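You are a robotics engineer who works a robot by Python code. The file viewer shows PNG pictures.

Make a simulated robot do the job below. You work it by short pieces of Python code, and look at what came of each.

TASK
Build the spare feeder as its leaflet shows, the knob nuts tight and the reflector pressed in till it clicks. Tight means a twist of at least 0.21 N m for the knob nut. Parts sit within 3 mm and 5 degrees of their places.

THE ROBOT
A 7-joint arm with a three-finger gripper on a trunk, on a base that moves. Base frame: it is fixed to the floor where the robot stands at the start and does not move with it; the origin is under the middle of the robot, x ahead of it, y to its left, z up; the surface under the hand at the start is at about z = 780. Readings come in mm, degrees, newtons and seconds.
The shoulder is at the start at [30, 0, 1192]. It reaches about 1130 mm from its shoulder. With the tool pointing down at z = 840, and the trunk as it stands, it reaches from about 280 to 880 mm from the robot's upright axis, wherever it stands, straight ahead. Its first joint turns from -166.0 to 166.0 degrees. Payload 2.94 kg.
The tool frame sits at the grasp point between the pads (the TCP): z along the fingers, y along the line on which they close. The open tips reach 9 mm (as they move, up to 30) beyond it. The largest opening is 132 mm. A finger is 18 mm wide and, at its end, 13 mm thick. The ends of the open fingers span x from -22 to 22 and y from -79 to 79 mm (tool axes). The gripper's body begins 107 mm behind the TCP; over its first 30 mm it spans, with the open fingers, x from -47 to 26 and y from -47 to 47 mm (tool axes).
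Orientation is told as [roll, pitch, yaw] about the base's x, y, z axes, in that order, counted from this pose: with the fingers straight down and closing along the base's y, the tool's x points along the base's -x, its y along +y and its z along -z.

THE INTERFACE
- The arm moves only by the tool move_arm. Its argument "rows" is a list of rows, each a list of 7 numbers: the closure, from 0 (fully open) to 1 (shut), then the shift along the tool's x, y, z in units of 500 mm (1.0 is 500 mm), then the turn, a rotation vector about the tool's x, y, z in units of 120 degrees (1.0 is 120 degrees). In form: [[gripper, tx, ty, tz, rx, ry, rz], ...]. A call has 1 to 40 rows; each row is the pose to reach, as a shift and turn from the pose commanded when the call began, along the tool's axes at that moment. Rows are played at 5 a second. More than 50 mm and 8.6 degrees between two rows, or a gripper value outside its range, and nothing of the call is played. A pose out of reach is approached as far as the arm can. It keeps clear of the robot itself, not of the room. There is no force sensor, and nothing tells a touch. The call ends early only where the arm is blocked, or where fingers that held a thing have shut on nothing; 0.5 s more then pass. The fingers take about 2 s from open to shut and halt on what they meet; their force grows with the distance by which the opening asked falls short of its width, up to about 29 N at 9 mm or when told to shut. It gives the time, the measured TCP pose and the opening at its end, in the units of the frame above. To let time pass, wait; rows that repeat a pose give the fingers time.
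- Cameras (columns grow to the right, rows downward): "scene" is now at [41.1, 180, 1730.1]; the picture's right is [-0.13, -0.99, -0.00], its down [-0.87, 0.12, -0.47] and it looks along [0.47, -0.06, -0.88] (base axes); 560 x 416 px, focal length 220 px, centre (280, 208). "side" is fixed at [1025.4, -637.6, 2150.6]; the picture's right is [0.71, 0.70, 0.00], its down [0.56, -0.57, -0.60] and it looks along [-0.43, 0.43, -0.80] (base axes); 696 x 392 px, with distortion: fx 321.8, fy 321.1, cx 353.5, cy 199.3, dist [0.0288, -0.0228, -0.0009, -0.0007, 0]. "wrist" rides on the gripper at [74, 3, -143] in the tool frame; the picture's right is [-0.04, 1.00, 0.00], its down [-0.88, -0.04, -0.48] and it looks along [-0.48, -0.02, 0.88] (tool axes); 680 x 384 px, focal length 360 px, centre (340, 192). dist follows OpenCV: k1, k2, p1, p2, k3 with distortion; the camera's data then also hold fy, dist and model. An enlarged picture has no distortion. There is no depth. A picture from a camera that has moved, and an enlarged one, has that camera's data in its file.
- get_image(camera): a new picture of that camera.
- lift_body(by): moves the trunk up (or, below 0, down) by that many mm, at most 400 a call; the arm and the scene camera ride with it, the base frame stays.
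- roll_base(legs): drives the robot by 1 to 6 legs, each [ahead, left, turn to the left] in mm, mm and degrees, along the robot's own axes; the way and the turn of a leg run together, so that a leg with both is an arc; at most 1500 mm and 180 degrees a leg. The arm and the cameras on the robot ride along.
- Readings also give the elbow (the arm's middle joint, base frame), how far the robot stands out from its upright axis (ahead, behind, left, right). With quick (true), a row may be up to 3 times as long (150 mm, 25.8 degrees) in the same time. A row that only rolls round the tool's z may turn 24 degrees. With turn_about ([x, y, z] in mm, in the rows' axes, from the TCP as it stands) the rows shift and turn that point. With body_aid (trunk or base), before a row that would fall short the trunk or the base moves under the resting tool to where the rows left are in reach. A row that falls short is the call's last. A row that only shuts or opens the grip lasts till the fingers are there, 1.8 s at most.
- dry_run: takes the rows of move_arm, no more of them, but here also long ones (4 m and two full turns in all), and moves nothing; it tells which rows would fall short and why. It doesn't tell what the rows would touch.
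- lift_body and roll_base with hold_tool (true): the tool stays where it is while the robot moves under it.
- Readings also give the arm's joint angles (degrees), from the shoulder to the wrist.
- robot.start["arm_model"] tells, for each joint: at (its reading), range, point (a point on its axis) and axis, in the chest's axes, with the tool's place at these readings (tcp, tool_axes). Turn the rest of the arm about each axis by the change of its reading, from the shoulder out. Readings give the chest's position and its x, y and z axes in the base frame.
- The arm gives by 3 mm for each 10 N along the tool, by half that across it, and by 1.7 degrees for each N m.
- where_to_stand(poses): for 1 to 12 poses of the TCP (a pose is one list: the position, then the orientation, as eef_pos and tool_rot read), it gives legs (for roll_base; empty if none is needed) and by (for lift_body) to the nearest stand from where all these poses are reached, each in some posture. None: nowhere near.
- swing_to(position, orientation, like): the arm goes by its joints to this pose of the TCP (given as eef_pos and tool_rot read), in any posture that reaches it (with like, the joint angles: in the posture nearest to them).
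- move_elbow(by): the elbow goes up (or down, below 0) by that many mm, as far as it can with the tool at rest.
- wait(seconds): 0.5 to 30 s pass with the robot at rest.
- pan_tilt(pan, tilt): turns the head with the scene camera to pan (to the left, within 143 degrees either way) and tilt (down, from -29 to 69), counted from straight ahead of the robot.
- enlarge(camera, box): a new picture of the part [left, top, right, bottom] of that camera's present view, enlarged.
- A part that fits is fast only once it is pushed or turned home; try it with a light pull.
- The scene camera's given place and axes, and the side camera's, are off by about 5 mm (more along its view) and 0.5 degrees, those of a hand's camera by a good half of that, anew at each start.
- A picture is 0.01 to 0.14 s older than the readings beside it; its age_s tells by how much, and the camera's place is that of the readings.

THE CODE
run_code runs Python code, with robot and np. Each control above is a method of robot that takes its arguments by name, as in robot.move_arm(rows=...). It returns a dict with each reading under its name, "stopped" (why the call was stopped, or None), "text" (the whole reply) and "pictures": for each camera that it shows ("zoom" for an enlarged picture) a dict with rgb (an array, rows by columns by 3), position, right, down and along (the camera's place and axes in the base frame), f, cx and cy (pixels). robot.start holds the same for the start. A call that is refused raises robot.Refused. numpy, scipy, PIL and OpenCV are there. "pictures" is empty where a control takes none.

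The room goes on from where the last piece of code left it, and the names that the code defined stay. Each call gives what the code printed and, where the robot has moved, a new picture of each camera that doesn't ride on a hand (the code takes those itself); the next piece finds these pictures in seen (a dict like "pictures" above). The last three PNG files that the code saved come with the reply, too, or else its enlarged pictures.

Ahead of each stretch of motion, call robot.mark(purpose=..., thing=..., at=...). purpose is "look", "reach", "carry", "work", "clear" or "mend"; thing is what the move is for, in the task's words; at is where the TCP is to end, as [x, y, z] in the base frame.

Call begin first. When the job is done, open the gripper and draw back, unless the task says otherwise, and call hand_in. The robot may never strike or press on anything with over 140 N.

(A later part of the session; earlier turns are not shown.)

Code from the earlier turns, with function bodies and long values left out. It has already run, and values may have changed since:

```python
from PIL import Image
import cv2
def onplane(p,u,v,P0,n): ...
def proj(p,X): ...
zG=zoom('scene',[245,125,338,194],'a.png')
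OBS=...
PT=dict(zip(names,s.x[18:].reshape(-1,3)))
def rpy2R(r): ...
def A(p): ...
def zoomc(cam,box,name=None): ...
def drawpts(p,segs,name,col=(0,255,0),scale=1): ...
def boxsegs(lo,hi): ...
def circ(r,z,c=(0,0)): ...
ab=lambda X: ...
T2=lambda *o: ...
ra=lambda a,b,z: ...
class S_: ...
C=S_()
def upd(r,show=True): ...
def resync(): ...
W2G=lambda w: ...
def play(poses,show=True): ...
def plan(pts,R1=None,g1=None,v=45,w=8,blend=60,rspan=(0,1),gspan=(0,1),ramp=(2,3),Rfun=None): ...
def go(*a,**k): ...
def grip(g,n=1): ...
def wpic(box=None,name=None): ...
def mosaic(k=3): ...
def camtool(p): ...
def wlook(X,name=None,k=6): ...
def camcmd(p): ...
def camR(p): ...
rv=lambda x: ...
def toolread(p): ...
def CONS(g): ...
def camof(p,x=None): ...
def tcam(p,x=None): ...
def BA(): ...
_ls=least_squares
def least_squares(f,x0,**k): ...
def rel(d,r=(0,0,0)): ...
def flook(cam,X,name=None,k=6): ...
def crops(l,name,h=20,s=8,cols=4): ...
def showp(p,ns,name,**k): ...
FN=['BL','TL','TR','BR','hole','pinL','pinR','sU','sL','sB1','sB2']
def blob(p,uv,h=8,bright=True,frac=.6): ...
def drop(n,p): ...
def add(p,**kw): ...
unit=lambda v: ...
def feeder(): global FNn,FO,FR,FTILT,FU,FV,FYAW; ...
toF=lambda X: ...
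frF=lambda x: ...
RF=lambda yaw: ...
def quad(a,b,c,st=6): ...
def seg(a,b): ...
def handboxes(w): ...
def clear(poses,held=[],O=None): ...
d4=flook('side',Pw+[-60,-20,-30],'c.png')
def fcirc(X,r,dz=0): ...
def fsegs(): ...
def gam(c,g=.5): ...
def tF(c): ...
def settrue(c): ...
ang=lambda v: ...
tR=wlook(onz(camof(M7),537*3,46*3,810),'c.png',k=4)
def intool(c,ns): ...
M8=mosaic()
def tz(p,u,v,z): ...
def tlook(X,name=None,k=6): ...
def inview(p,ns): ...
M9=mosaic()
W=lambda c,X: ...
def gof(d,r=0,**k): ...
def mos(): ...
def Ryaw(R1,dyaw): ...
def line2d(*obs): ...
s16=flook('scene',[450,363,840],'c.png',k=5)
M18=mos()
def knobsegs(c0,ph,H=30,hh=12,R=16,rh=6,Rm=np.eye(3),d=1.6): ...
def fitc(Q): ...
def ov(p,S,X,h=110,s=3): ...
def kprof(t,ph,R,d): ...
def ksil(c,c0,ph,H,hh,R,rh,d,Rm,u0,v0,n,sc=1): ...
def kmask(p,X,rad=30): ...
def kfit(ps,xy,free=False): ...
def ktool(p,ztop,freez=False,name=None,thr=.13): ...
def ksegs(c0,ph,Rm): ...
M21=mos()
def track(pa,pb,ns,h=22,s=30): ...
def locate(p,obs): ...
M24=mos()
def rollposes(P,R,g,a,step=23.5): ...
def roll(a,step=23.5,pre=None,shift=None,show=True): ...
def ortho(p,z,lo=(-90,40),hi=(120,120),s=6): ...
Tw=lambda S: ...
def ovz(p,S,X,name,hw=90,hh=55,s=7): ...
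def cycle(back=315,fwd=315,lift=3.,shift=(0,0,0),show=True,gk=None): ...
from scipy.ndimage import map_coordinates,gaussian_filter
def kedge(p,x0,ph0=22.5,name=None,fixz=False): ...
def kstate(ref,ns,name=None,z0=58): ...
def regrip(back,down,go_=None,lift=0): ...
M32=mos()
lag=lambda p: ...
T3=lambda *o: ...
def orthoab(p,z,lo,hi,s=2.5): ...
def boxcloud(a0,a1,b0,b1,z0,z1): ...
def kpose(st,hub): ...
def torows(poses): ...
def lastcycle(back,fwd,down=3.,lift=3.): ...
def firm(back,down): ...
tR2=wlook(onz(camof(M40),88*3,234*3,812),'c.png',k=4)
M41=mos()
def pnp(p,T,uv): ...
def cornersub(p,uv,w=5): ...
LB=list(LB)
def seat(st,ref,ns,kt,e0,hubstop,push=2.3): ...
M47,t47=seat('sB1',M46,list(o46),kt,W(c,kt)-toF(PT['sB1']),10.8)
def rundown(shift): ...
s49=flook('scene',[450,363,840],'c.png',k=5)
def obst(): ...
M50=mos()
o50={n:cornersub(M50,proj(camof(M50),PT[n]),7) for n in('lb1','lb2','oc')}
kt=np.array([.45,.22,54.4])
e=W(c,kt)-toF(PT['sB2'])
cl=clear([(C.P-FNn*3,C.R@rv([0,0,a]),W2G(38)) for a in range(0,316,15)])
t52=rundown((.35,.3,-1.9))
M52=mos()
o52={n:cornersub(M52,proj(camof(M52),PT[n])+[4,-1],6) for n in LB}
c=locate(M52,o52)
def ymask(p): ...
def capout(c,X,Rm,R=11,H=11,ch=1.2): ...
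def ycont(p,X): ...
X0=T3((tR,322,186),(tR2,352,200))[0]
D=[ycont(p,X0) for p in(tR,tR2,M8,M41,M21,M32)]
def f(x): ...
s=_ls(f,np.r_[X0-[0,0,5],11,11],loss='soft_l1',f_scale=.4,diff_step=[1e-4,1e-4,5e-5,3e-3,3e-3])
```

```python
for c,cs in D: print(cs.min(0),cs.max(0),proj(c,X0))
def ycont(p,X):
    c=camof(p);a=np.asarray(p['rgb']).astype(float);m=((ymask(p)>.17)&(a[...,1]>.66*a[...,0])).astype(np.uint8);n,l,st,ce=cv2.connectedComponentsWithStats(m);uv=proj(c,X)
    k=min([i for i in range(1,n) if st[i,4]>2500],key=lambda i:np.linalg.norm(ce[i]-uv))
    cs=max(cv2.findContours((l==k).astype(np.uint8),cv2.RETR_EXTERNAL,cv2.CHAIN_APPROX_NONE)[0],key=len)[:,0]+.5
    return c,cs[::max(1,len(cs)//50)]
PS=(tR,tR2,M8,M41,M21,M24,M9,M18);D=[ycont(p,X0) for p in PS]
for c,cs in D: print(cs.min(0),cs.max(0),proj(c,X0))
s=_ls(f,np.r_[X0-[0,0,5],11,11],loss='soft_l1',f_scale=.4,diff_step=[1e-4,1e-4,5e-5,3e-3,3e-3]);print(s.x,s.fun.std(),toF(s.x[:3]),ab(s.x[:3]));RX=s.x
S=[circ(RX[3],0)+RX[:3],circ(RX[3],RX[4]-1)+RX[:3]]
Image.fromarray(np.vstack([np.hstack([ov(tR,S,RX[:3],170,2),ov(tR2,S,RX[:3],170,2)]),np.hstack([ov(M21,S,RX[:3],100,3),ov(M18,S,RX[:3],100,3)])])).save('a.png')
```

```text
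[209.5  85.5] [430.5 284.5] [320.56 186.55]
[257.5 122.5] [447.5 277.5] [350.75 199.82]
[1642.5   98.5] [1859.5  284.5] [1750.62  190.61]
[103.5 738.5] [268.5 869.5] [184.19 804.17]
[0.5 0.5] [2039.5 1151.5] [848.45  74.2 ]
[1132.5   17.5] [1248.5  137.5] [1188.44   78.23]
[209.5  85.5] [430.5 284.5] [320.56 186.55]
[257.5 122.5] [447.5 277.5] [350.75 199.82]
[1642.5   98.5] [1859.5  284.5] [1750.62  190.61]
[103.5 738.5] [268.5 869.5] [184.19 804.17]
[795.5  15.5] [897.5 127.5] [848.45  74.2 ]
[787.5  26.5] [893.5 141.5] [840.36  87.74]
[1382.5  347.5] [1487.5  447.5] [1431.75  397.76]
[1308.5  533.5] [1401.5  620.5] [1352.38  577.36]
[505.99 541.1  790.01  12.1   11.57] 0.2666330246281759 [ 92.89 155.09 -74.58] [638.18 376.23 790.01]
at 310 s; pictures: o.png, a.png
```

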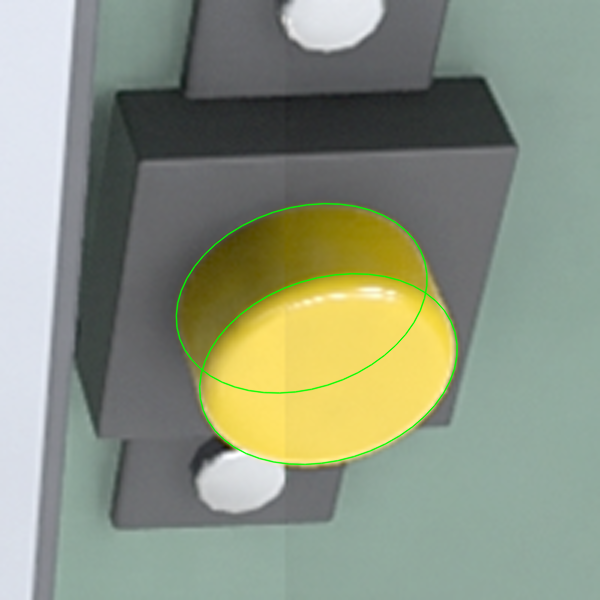

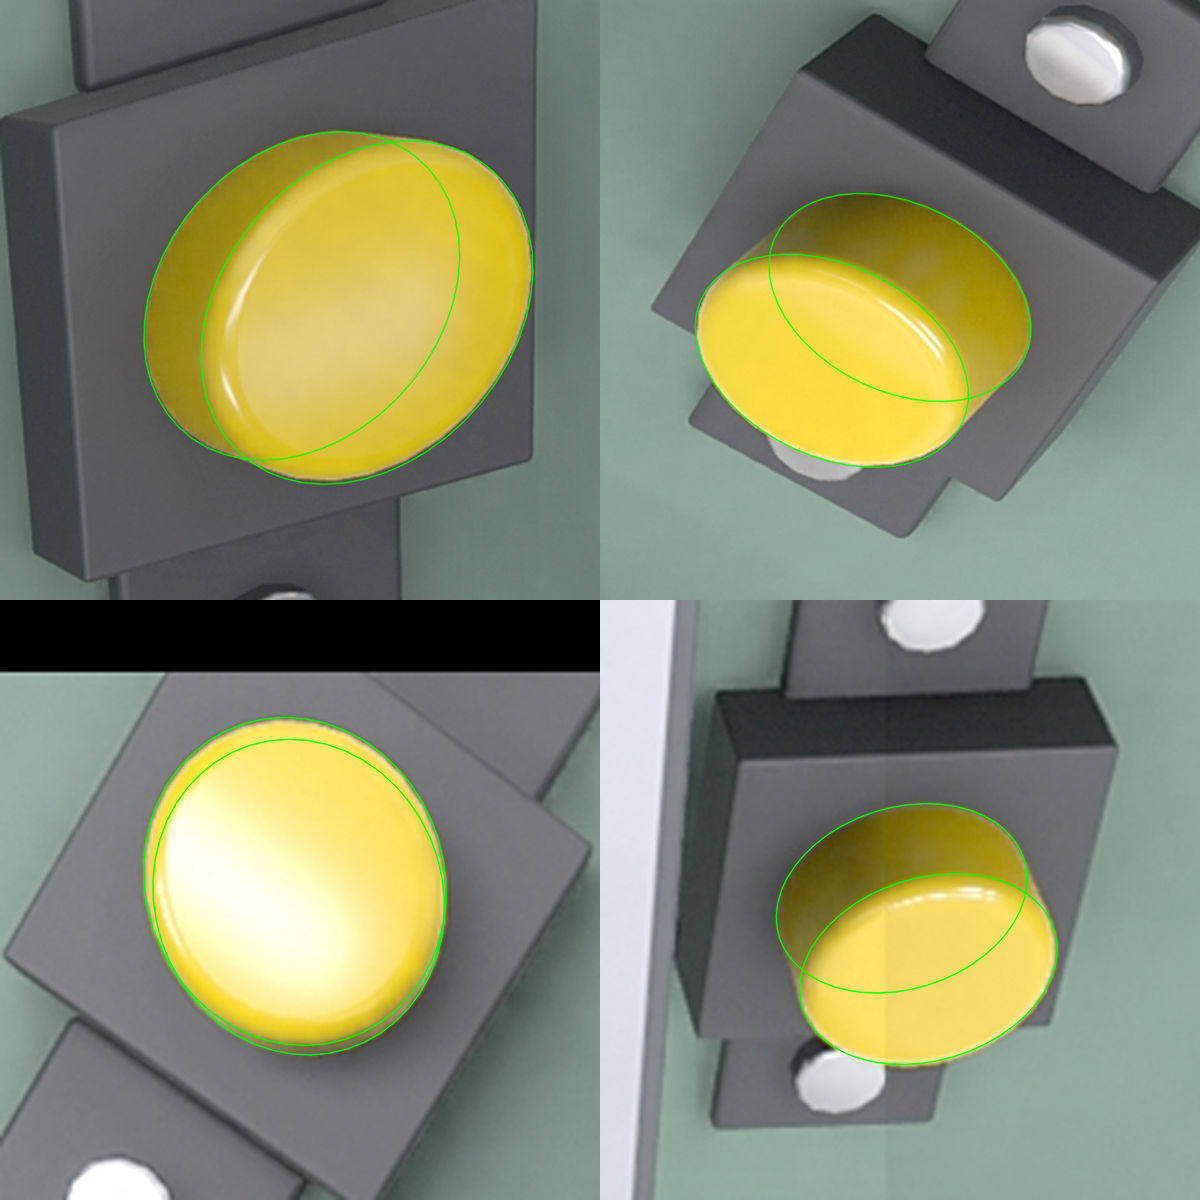

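```python
dl=flook('side',PT['L1tl']);crops([(p,proj(camof(p),PT['L1tl']),'L1tl') for p in(dl,s49,s16,zG,d4)],'a.png',h=20,s=6,cols=5)
_ob5=obst
def obst():
    O=_ob5();O['built']=np.vstack([O['built'],fcirc(frF([*toF(PT['sB2'])[:2],40]),15)]);O['sheet']=np.vstack([quad(frF([u,-69.8,3]),frF([u,0,3]),frF([u,-69.8,19]),2) for u in(118.5,121.5,124.5)]);return O
print('sheet flange end',toF(onplane(camof(M9),165*3,229*3,frF([0,0,19]),FNn)),toF(onplane(camof(M52),667*3,222*3,frF([0,0,3]),FNn)))
Csave=C.P.copy();C.P=np.array([0,0,2000.])
for a in(-90,-95,-100,-105,-110,-120,-130,-140,-150,-164): cl=clear([(PT['hole']+FNn*z,RF(a),W2G(w)) for z,w in((32,24),(32,32),(55,24),(80,24))]);print(a,cl['L1'],cl['sheet'])
C.P=Csave
```

```text
sheet flange end [118.81 -65.85  19.  ] [116.73 -70.12   3.  ]
-90 (18, 1.5, 1) (2, 1.5, 5)
-95 (15, 1.5, 1) (3, 0, 5)
-100 (13, 2.5, 1) (5, 0, 5)
-105 (12, 2.5, 1) (6, 0, 5)
-110 (13, 2.5, 1) (8, 0, 5)
-120 (14, 2.5, 1) (12, 0, 5)
-130 (14, 2.5, 1) (16, 0, 5)
-140 (12, 2.5, 1) (16, 0, 6)
-150 (14, 2.5, 1) (14, 0, 6)
-164 (21, 1.5, 0) (9, 0.5, 6)
at 310 s; pictures: a.png
```

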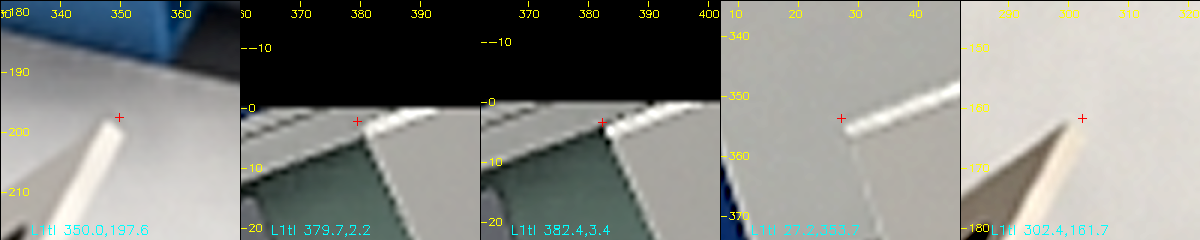

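```python
rx=RX[:2];Rr=rpy2R([0,0,-73.7]);g0=C.g;C.g=W2G(35)
ps=plan([C.P+FNn*70,np.r_[rx,985],np.r_[rx,843]],Rr,g1=W2G(35),blend=[32,60],rspan=(.1,.7),ramp=(2,6));cl=clear(ps);print(len(ps),cl,clear(ps[3:]));C.g=g0
assert cl['feeder'][0]>14 and clear(ps[3:])['built'][0]>15 and cl['L2'][0]>25
robot.mark(purpose='clear',thing='fourth knob nut',at=(C.P+FNn*45).tolist())
grip(W2G(35))
robot.mark(purpose='reach',thing='reflector',at=[*rx.tolist(),823.5])
play(ps)
def rfit(p,z0,fix=True,name=None):
    c=tcam(p);a=np.asarray(p['rgb']).astype(float);g=gaussian_filter(ymask(p),.8)
    tf=np.radians(np.linspace(122,238,40));tn=np.radians(np.linspace(-55,55,40))
    def pts(x,dr=0): return proj(c,np.vstack([np.c_[(r+dr)*np.cos(t),(r+dr)*np.sin(t),-z+0*t] for t,z,r in((tf,10.8,11.95),(tn,0,12.05))])+x)
    sm=lambda uv:map_coordinates(g,[uv[...,1]-.5,uv[...,0]-.5],order=1,mode='nearest');x=np.array([0,0,z0*1.])
    for rg in(3.5,1,.6):
        ds=np.linspace(-rg,rg,61);k=np.array([sm(pts(x,d-.12))-sm(pts(x,d+.12)) for d in ds]).argmax(0);p0=pts(x);nr=pts(x,1)-p0;E=p0+nr*ds[k][:,None];nr/=np.linalg.norm(nr,axis=1)[:,None]
        x=_ls(lambda y:np.r_[((pts(y)-E)*nr).sum(1),(y[2]-z0)*(100 if fix else .01)],x,loss='soft_l1').x
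    if name: drawpts(gam(c,.8),[circ(12.05,0)+x,circ(11.95,-10.8)+x],name,scale=2)
    return x
tr=tlook([0,0,40],k=4);zt=(camof(tr)['tP'][2]+C.P[2]-.7)/2-790;rh=rfit(tr,zt,name='a.png');print(rh,rfit(tr,zt,False),(RX[:3]-C.P)@C.R);wpic(name='b.png')
```

```text
15 {'L1': (87, -0.5, 5), 'L2': (59, 14, 5), 'feeder': (18, 13.5, 3), 'studs': (26, -0.5, 5), 'clutter': (519, -0.5, 5), 'built': (2, -0.5, 5), 'sheet': (103, 6, 5)} {'L1': (132, 0, 5), 'L2': (59, 11, 5), 'feeder': (18, 10.5, 3), 'studs': (58, 8.5, 4), 'clutter': (558, 0, 5), 'built': (43, 9.5, 8), 'sheet': (103, 3, 5)}
t 310.9 pos [344.9 287.1 880.6] rot [11.7, -2.1, -64.0] w 35.3 stop None | meas-cmd(tool) [0.22 0.3  0.45] [ 0.09 -0.06  0.1 ] q [-67.7, -20.7, 84.5, 81.4, -20.0, 28.6, 148.7]
t 314.4 pos [506.3 541.3 842.1] rot [-0.1, -0.1, -73.7] w 35.3 stop None | meas-cmd(tool) [0.1  0.35 0.9 ] [ 0.1 -0.1  0. ] q [-60.3, 42.9, 46.8, 33.6, -0.1, 56.5, 134.1]
[-0.25 -0.09 52.12] [-1.05 -0.09 54.39] [-0.   -0.   52.99]
at 314 s; pictures: scene, side, a.png, b.png
```

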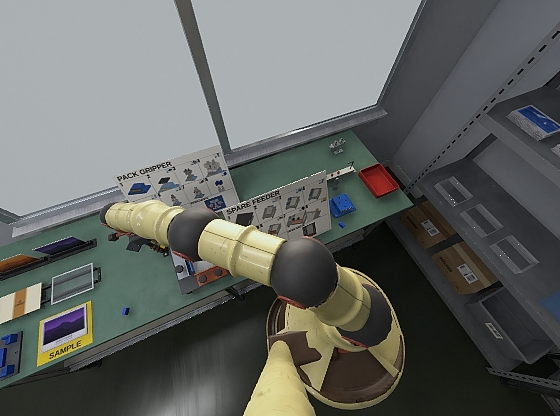

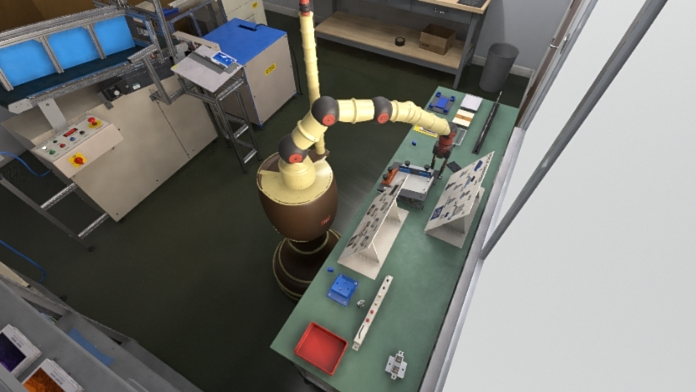

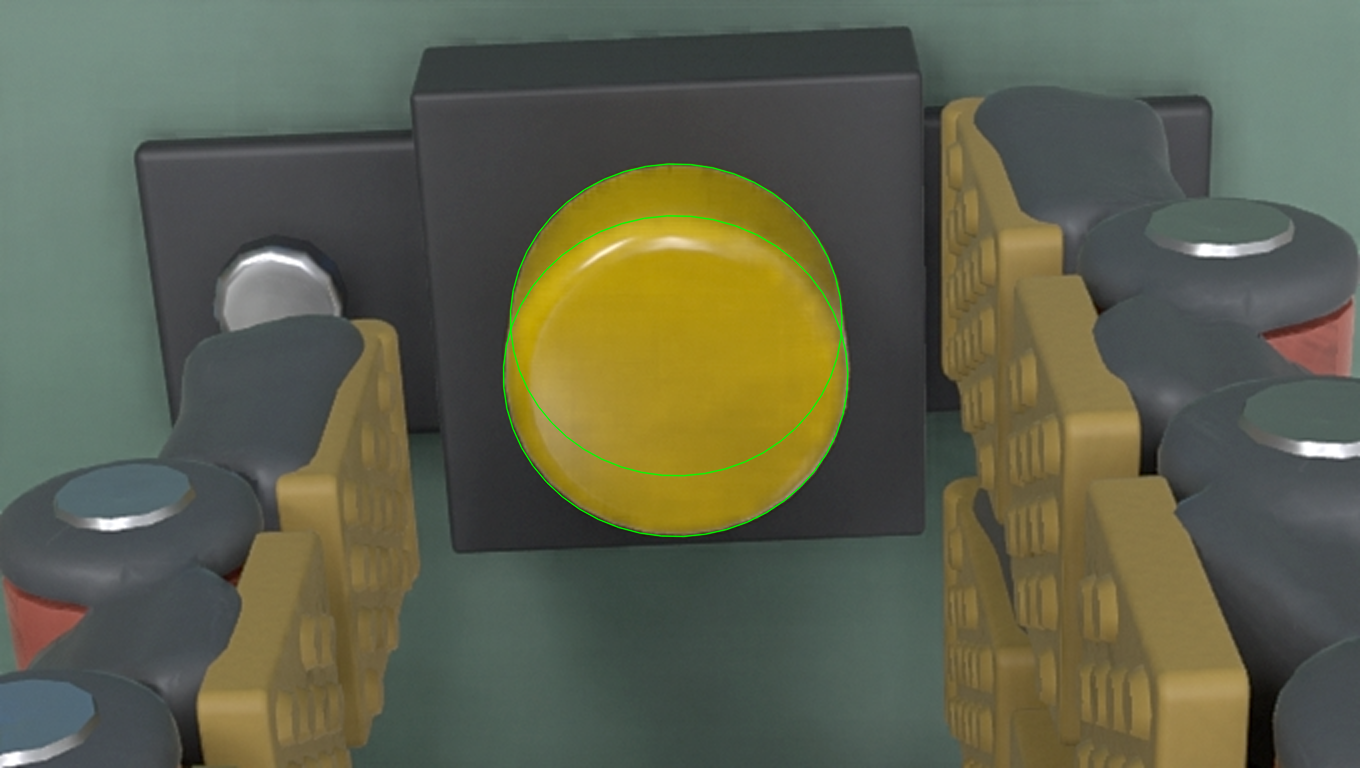

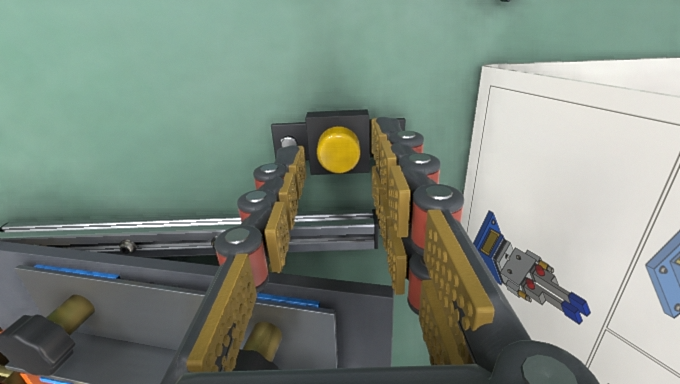

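```python
P1,R1=rel([-.35,-.1,19.2])
ps=plan([P1],R1,v=20);play(ps+[(P1,R1,1.0)])
tr2=tlook([0,0,30],k=4);zt=(camof(tr2)['tP'][2]+C.P[2]-.5)/2-790;rt=rfit(tr2,zt);print(rt,rfit(tr2,zt,False))
assert 21<C.w<25 and np.hypot(*rt[:2])<1.6
Rr=RF(-108);Pr=PT['hole']-Rr@rt
ps=plan([np.r_[C.P[:2],985],Pr+FNn*62,Pr+FNn*15],Rr,blend=[45,26],rspan=(.22,.8),ramp=(4,6),v=36);cl=clear(ps,[([-12,-12,21],[12,12,34]),([-4,-4,34],[4,4,45])]);print(len(ps),cl)
assert cl['L1'][0]>=11 and cl['built'][0]>12 and cl['sheet'][0]>=5
robot.mark(purpose='carry',thing='reflector',at=Pr.tolist())
play(ps)
M55=mos();t55=tlook([0,0,30],k=4);print(rfit(t55,rt[2]));drawpts(gam(camof(t55),.7),fsegs(),'b.png',scale=2);showp(M55,inview(M55,FN+LB),'c.png',h=40,s=4);print(tF(camof(M55)),toF(C.P))
d55=flook('side',PT['hole']);ovz(d55,[fcirc(PT['hole'],4.5)],PT['hole']+FNn*15,'a.png',hw=70,hh=50)
```

```text
t 316.1 pos [505.5 539.6 822.9] rot [-0.2, -0.1, -73.7] w 22.7 stop None | meas-cmd(tool) [-0.96 -0.79  0.9 ] [ 0.2 -0.1  0. ] q [-60.2, 44.7, 47.3, 32.2, -0.1, 55.7, 134.1]
[ 0.37  0.18 33.2 ] [-0.23  0.12 34.71]
18 {'L1': (12, 16.5, 1), 'L2': (67, -0.5, 5), 'feeder': (3, 17, 10), 'studs': (32, 17, 5), 'clutter': (422, 17, 5), 'built': (6, 17, 5), 'sheet': (5, 17, 5)}
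Traceback (most recent call last):
  File "code102", line 8, in <module>
    assert cl['L1'][0]>=11 and cl['built'][0]>12 and cl['sheet'][0]>=5
           ^^^^^^^^^^^^^^^^^^^^^^^^^^^^^^^^^^^^^^^^^^^^^^^^^^^^^^^^^^^
AssertionError
at 316 s; pictures: scene, side, 820_zoom.png
```

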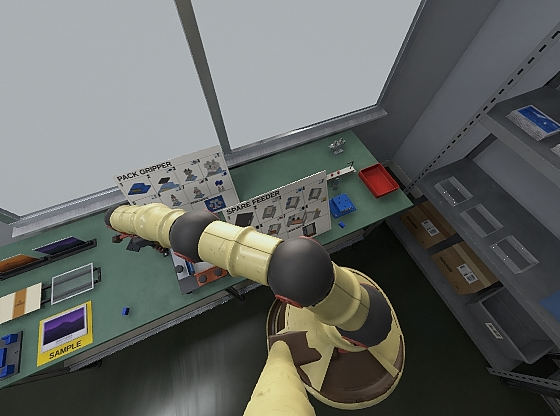

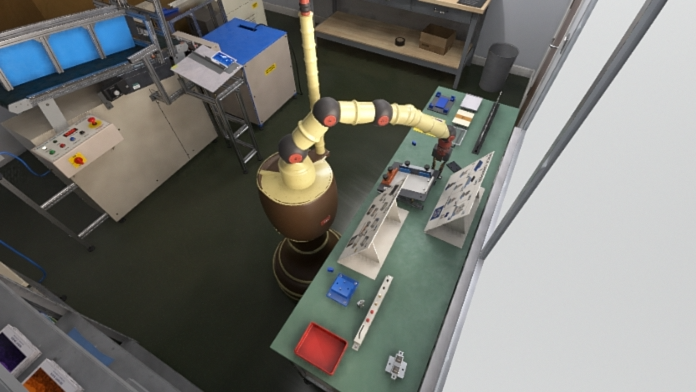

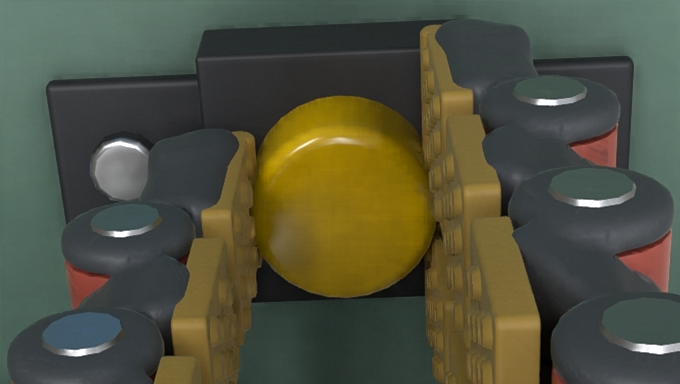

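```python
cl=clear(ps[:-4],[([-12,-12,21],[12,12,34]),([-4,-4,34],[4,4,45])]);print(cl);assert cl['built'][0]>12
for p in ps[-8:]:print(toF(p[0]))
robot.mark(purpose='carry',thing='reflector',at=Pr.tolist())
play(ps)
M55=mos();t55=tlook([0,0,30],k=4);print(rfit(t55,rt[2]));drawpts(gam(camof(t55),.7),fsegs(),'b.png',scale=2);showp(M55,inview(M55,FN+LB),'c.png',h=40,s=4);print(tF(camof(M55)),toF(C.P))
d55=flook('side',PT['hole']);ovz(d55,[fcirc(PT['hole'],4.5)],PT['hole']+FNn*15,'a.png',hw=70,hh=50)
```

```text
{'L1': (31, 13, 1), 'L2': (67, -0.5, 5), 'feeder': (18, -0.5, 7), 'studs': (42, 11.5, 10), 'clutter': (441, 13, 5), 'built': (31, 8.5, 10), 'sheet': (32, 12.5, 10)}
[116.24  -0.75 103.08]
[112.64 -33.68 100.31]
[109.55 -61.9   97.94]
[107.07 -84.58  92.49]
[106.04 -93.92  76.69]
[106.01 -94.24  62.46]
[106.01 -94.24  52.96]
[106.01 -94.24  48.21]
t 320.1 pos [566.5 299.7 912.5] rot [11.3, 3.7, -91.2] w 22.7 stop None | meas-cmd(tool) [1.46 2.38 0.94] [ 0.11  0.04 -0.1 ] q [-46.1, 0.9, 68.1, 67.6, -10.6, 33.2, 146.2]
[ 0.38  0.17 33.2 ]
(array([108.5 , -93.81,  47.57]), array([  -0.11,   -0.01, -107.92])) [106.01 -94.24  48.21]
at 320 s; pictures: scene, side, b.png, c.png, a.png
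```

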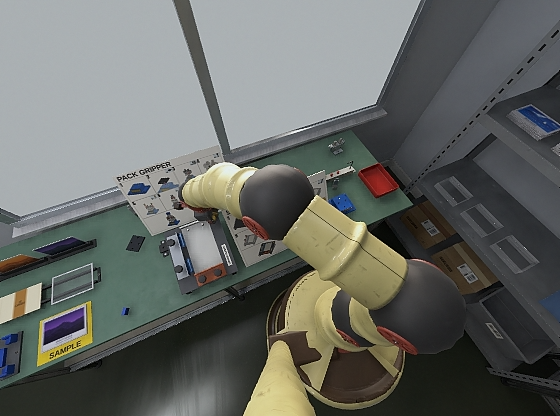

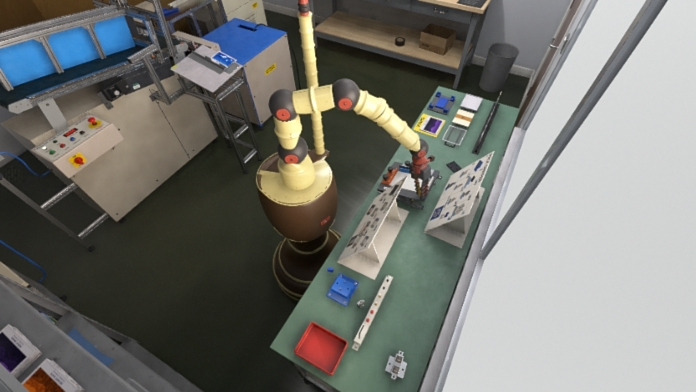

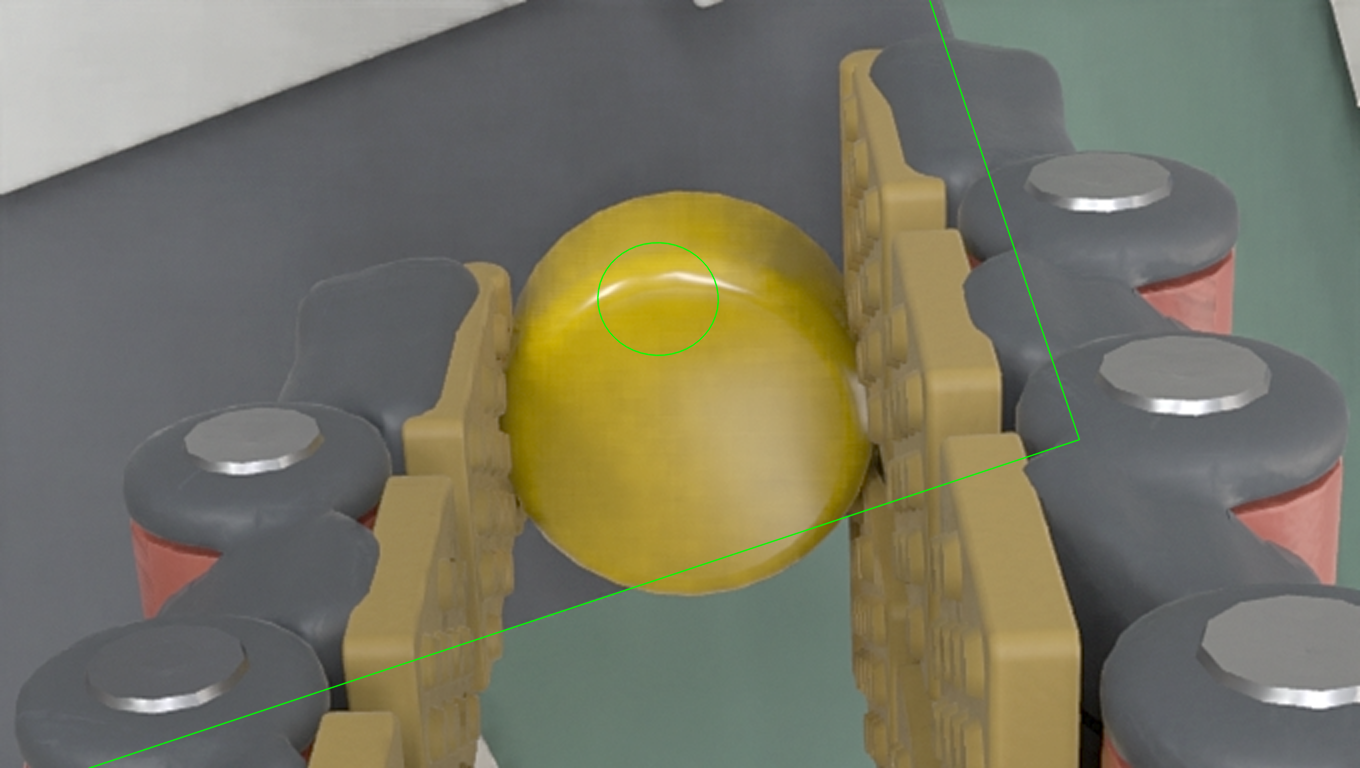

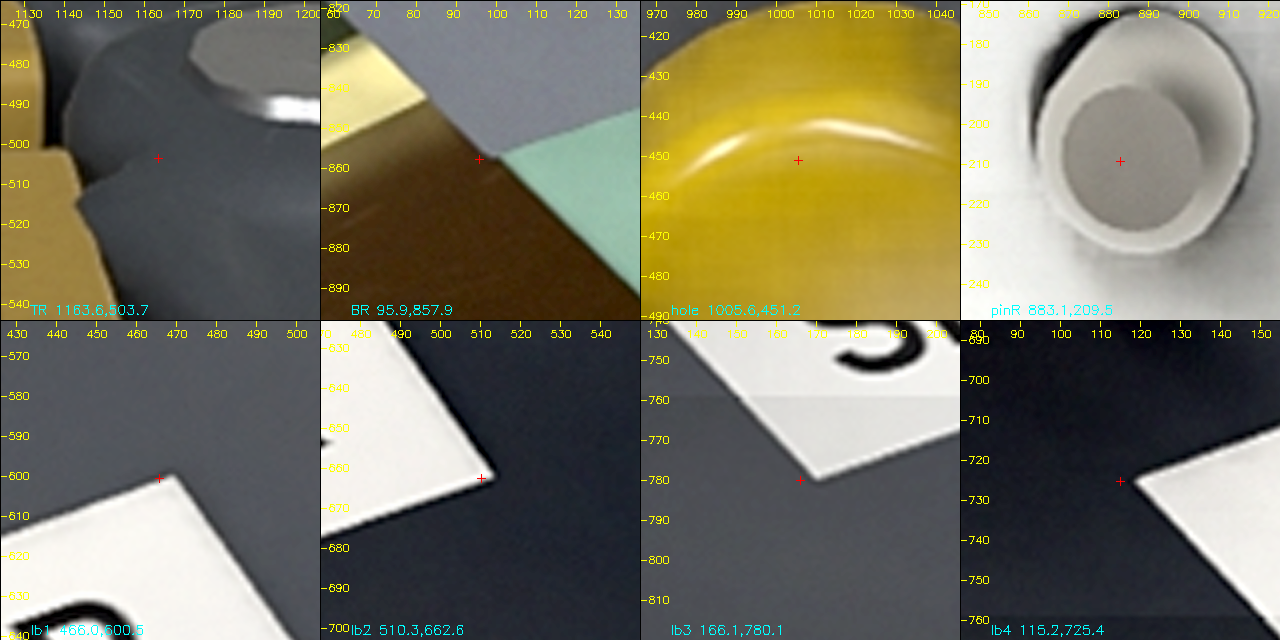

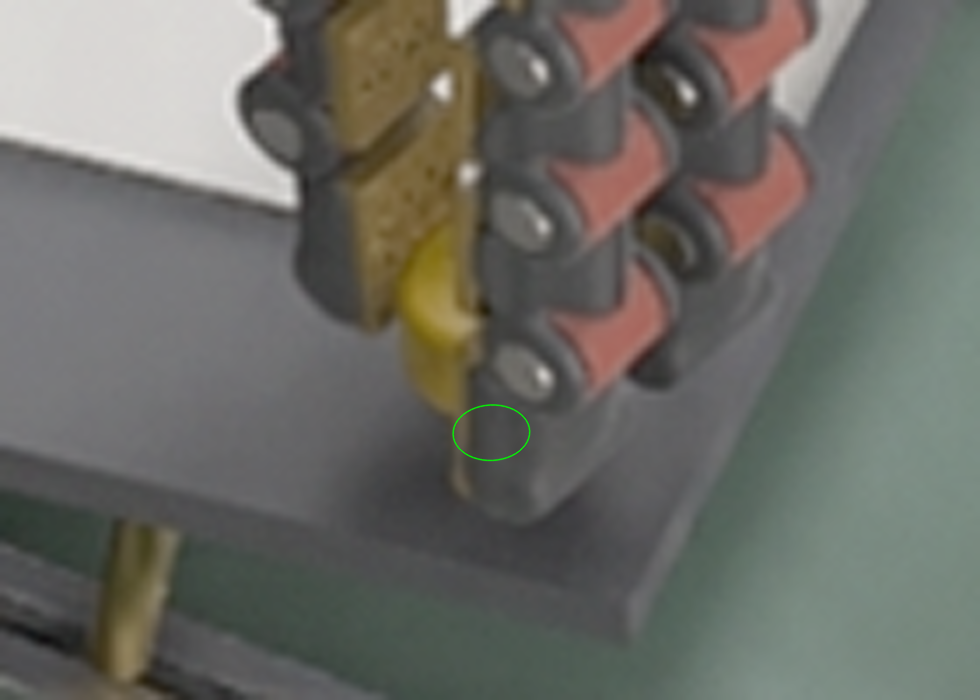

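```python
o55={n:cornersub(M55,proj(camof(M55),PT[n])+[3.5,0],6) for n in LB};o55.update(BR=(99,858),pinR=(885.7,208.5));c=locate(M55,o55);add(M55,**o55)
rt=np.array([.3,.17,33.4]);hF=toF(PT['hole']);e=W(c,rt)-hF;print('cap-hole',e)
gof([-.55*e[0],-.55*e[1],-(e[2]-10.8)],v=8)
def rstate(name=None):
    M=mos();c=locate(M,track(M55,M,list(o55),h=14,s=16));t=tlook([0,0,30],k=4);x=rfit(t,33.4,name=name);print('cap in tool',x,rfit(t,33.4,False),'cap-hole',W(c,rt)-hF);return c,t
c,t56=rstate('a.png')
```

```text
located ['lb1', 'lb2', 'lb3', 'lb4', 'BR', 'pinR'] res 0.9 [108.   -93.73  47.85] [  -0.1     0.   -107.98] cmd [106.01 -94.24  48.21] act-cmd [ 1.99  0.5  -0.36]
cap-hole [ 1.9   0.46 14.43]
t 320.8 pos [563.3 298.7 907.6] rot [11.3, 3.7, -91.2] w 22.7 stop None | meas-cmd(tool) [ 0.64 -0.77  1.4 ] [ 0.11  0.04 -0.1 ] q [-46.1, 1.0, 68.3, 67.6, -10.8, 32.8, 146.4]
located ['lb1', 'lb2', 'lb3', 'lb4', 'BR'] res 0.6 [105.77 -93.42  44.66] [  -0.1     0.03 -107.97] cmd [104.96 -94.49  44.58] act-cmd [0.81 1.07 0.08]
cap in tool [ 0.29  0.17 33.4 ] [-0.18  0.16 34.5 ] cap-hole [-0.32  0.78 11.25]
at 321 s; pictures: scene, side, a.png
```

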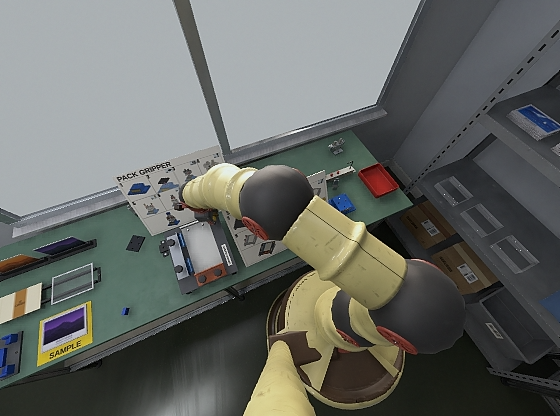

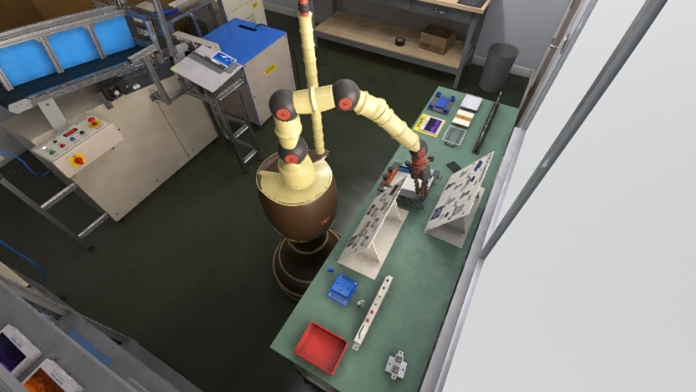

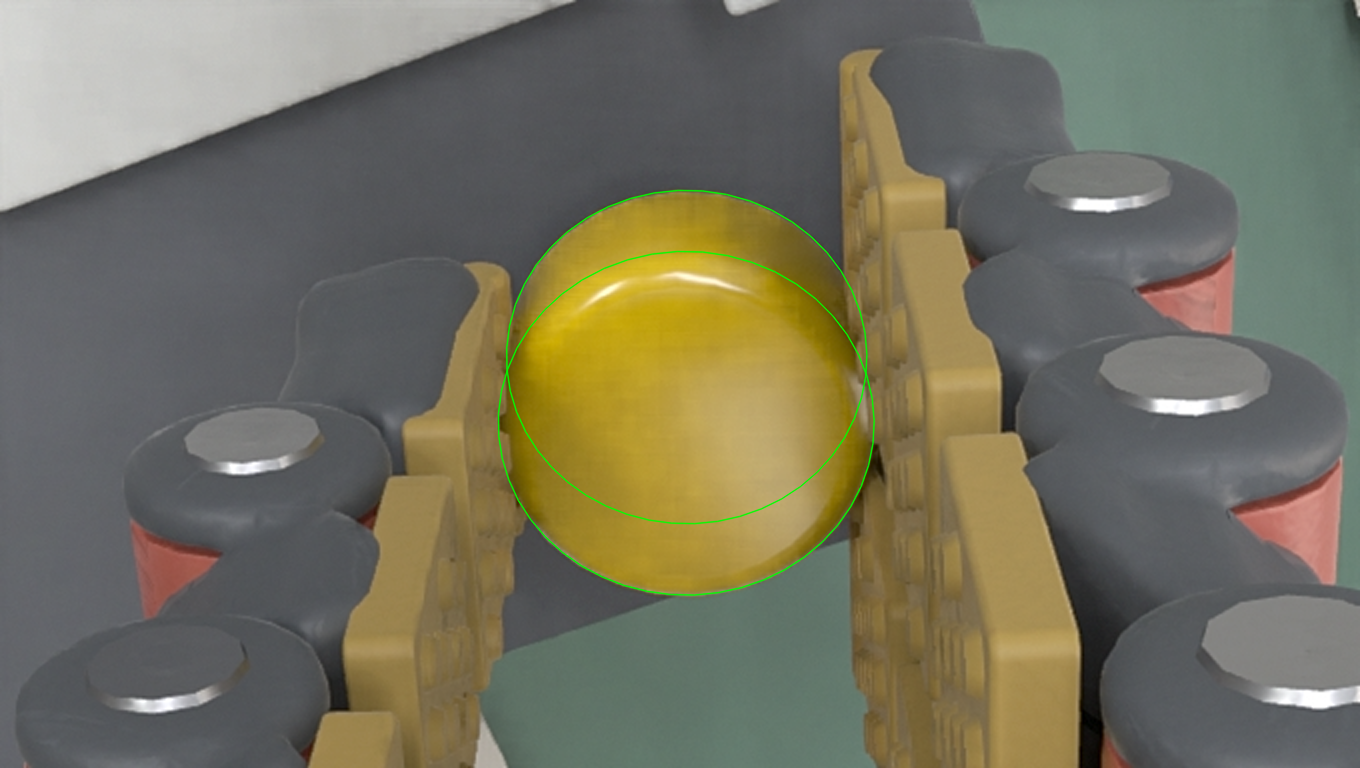

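```python
robot.mark(purpose='work',thing='reflector',at=(C.P-FNn*11.3).tolist())
gof([[.25,-.45,-1.5],[.25,-.45,-11.3]],v=5,blend=.7)
c,t57=rstate('a.png');d57=flook('side',PT['hole']);ovz(d57,[],PT['hole']+FNn*10,'b.png',hw=70,hh=50)
```

```text
t 322.4 pos [566.7 297.4 898. ] rot [11.3, 3.8, -91.2] w 22.7 stop None | meas-cmd(tool) [-0.85  0.33  0.1 ] [ 0.11  0.14 -0.08] q [-45.9, 0.1, 72.5, 63.9, -10.4, 33.1, 145.8]
located ['lb1', 'lb2', 'lb3', 'lb4'] res 0.7 [105.42 -94.93  33.97] [  -0.12    0.1  -107.95] cmd [105.21 -94.94  33.28] act-cmd [0.21 0.01 0.69]
cap in tool [ 0.28  0.2  33.4 ] [-0.38  0.17 34.94] cap-hole [-0.67 -0.68  0.56]
at 322 s; pictures: scene, side, a.png, b.png
```

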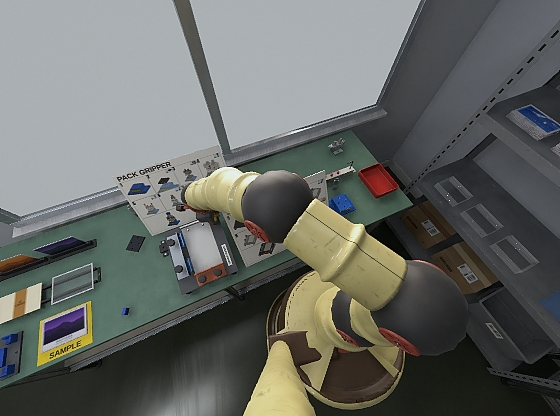

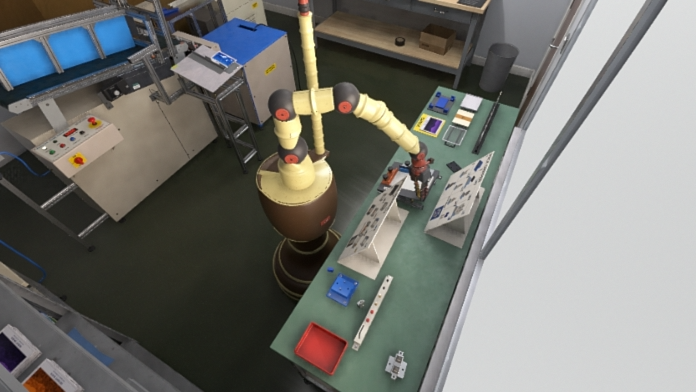

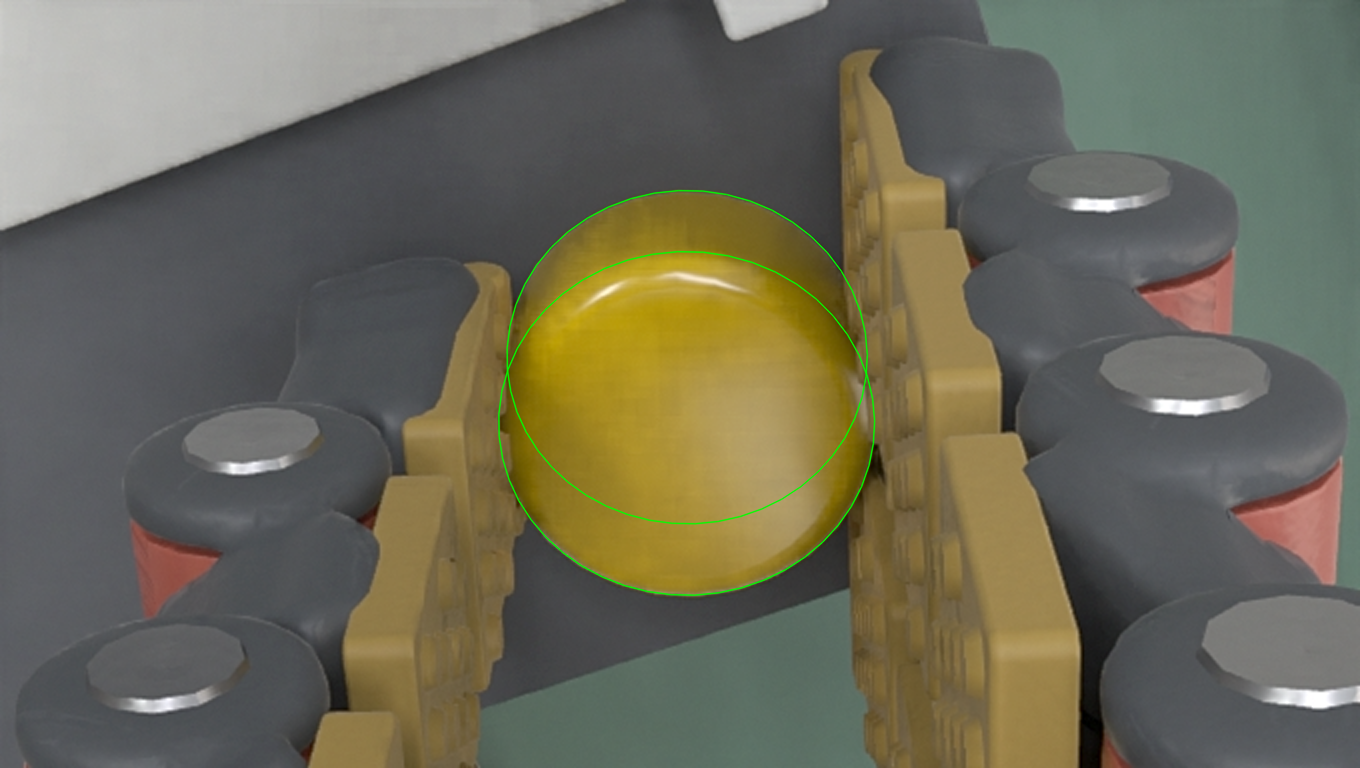

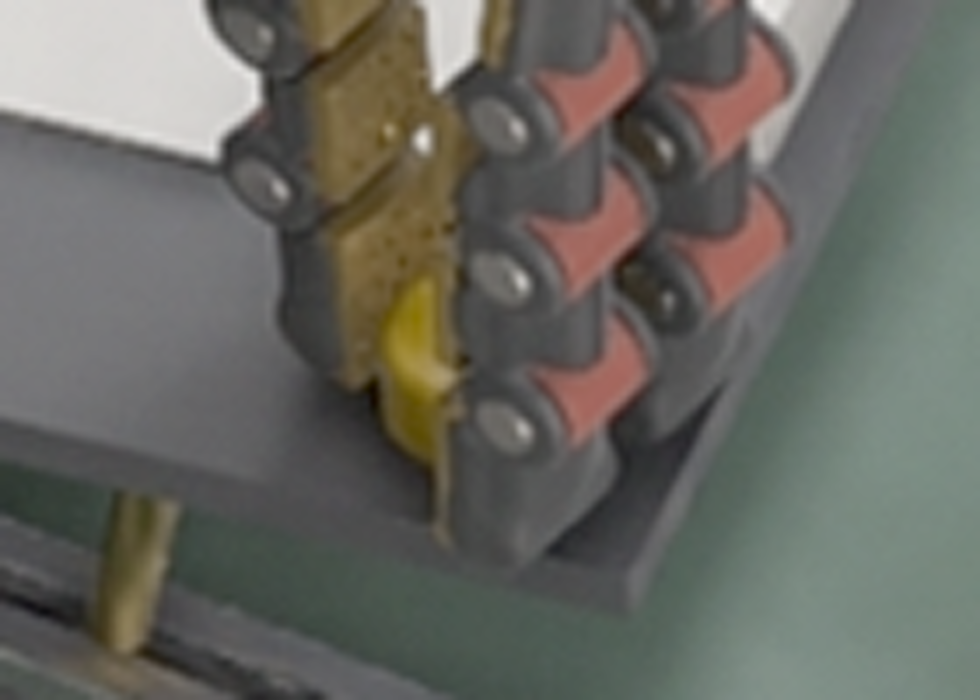

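```python
gof([.4,.4,-5.5],v=3)
c,t58=rstate('a.png')
```

```text
t 323.5 pos [567.4 297.7 898.9] rot [11.4, 3.9, -91.1] w 22.7 stop None | meas-cmd(tool) [-0.98  0.93 -6.13] [ 0.02  0.26 -0.15] q [-45.8, 0.9, 72.3, 63.3, -10.2, 33.3, 145.5]
located ['lb1', 'lb2', 'lb3', 'lb4', 'BR'] res 16.0 [106.11 -94.16  33.12] [  -0.13    0.17 -107.84] cmd [105.61 -94.54  27.78] act-cmd [0.5  0.38 5.34]
cap in tool [ 0.26  0.19 33.4 ] [-0.44  0.15 35.03] cap-hole [ 0.02  0.13 -0.29]
at 324 s; pictures: scene, side, a.png
```

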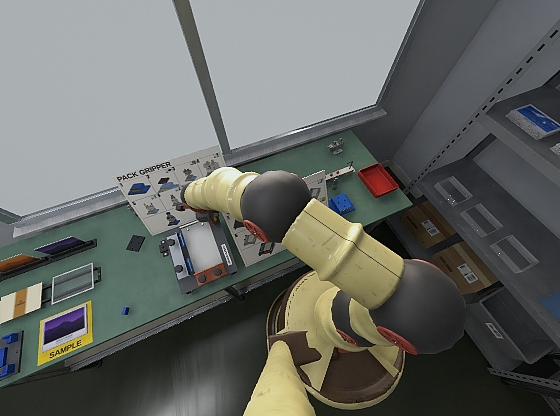

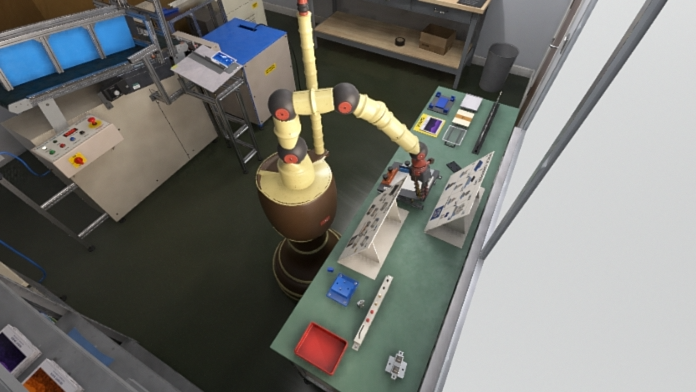

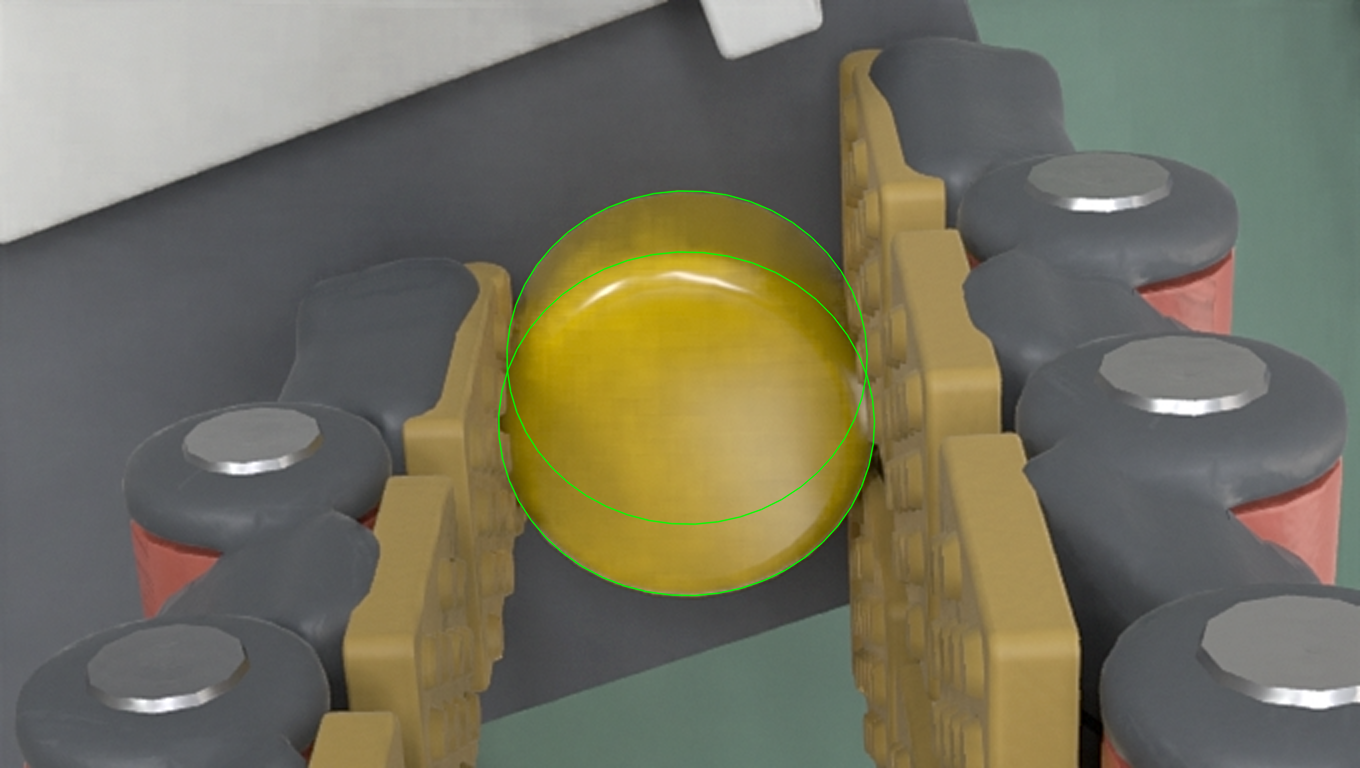

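```python
del o55['BR']
gof([.2,.2,7.6],v=4)
c,t59=rstate('a.png')
```

```text
t 324.6 pos [567.4 297.6 898.9] rot [11.4, 3.9, -91.1] w 22.7 stop None | meas-cmd(tool) [-1.33  0.8   1.47] [ 0.02  0.26 -0.15] q [-45.8, 0.3, 72.4, 63.8, -10.3, 33.1, 145.6]
located ['lb1', 'lb2', 'lb3', 'lb4'] res 0.8 [106.06 -94.24  33.17] [  -0.15    0.18 -107.89] cmd [105.81 -94.34  35.38] act-cmd [ 0.25  0.09 -2.21]
cap in tool [ 0.25  0.2  33.4 ] [-0.45  0.16 35.04] cap-hole [-0.03  0.05 -0.24]
at 325 s; pictures: scene, side, a.png
```

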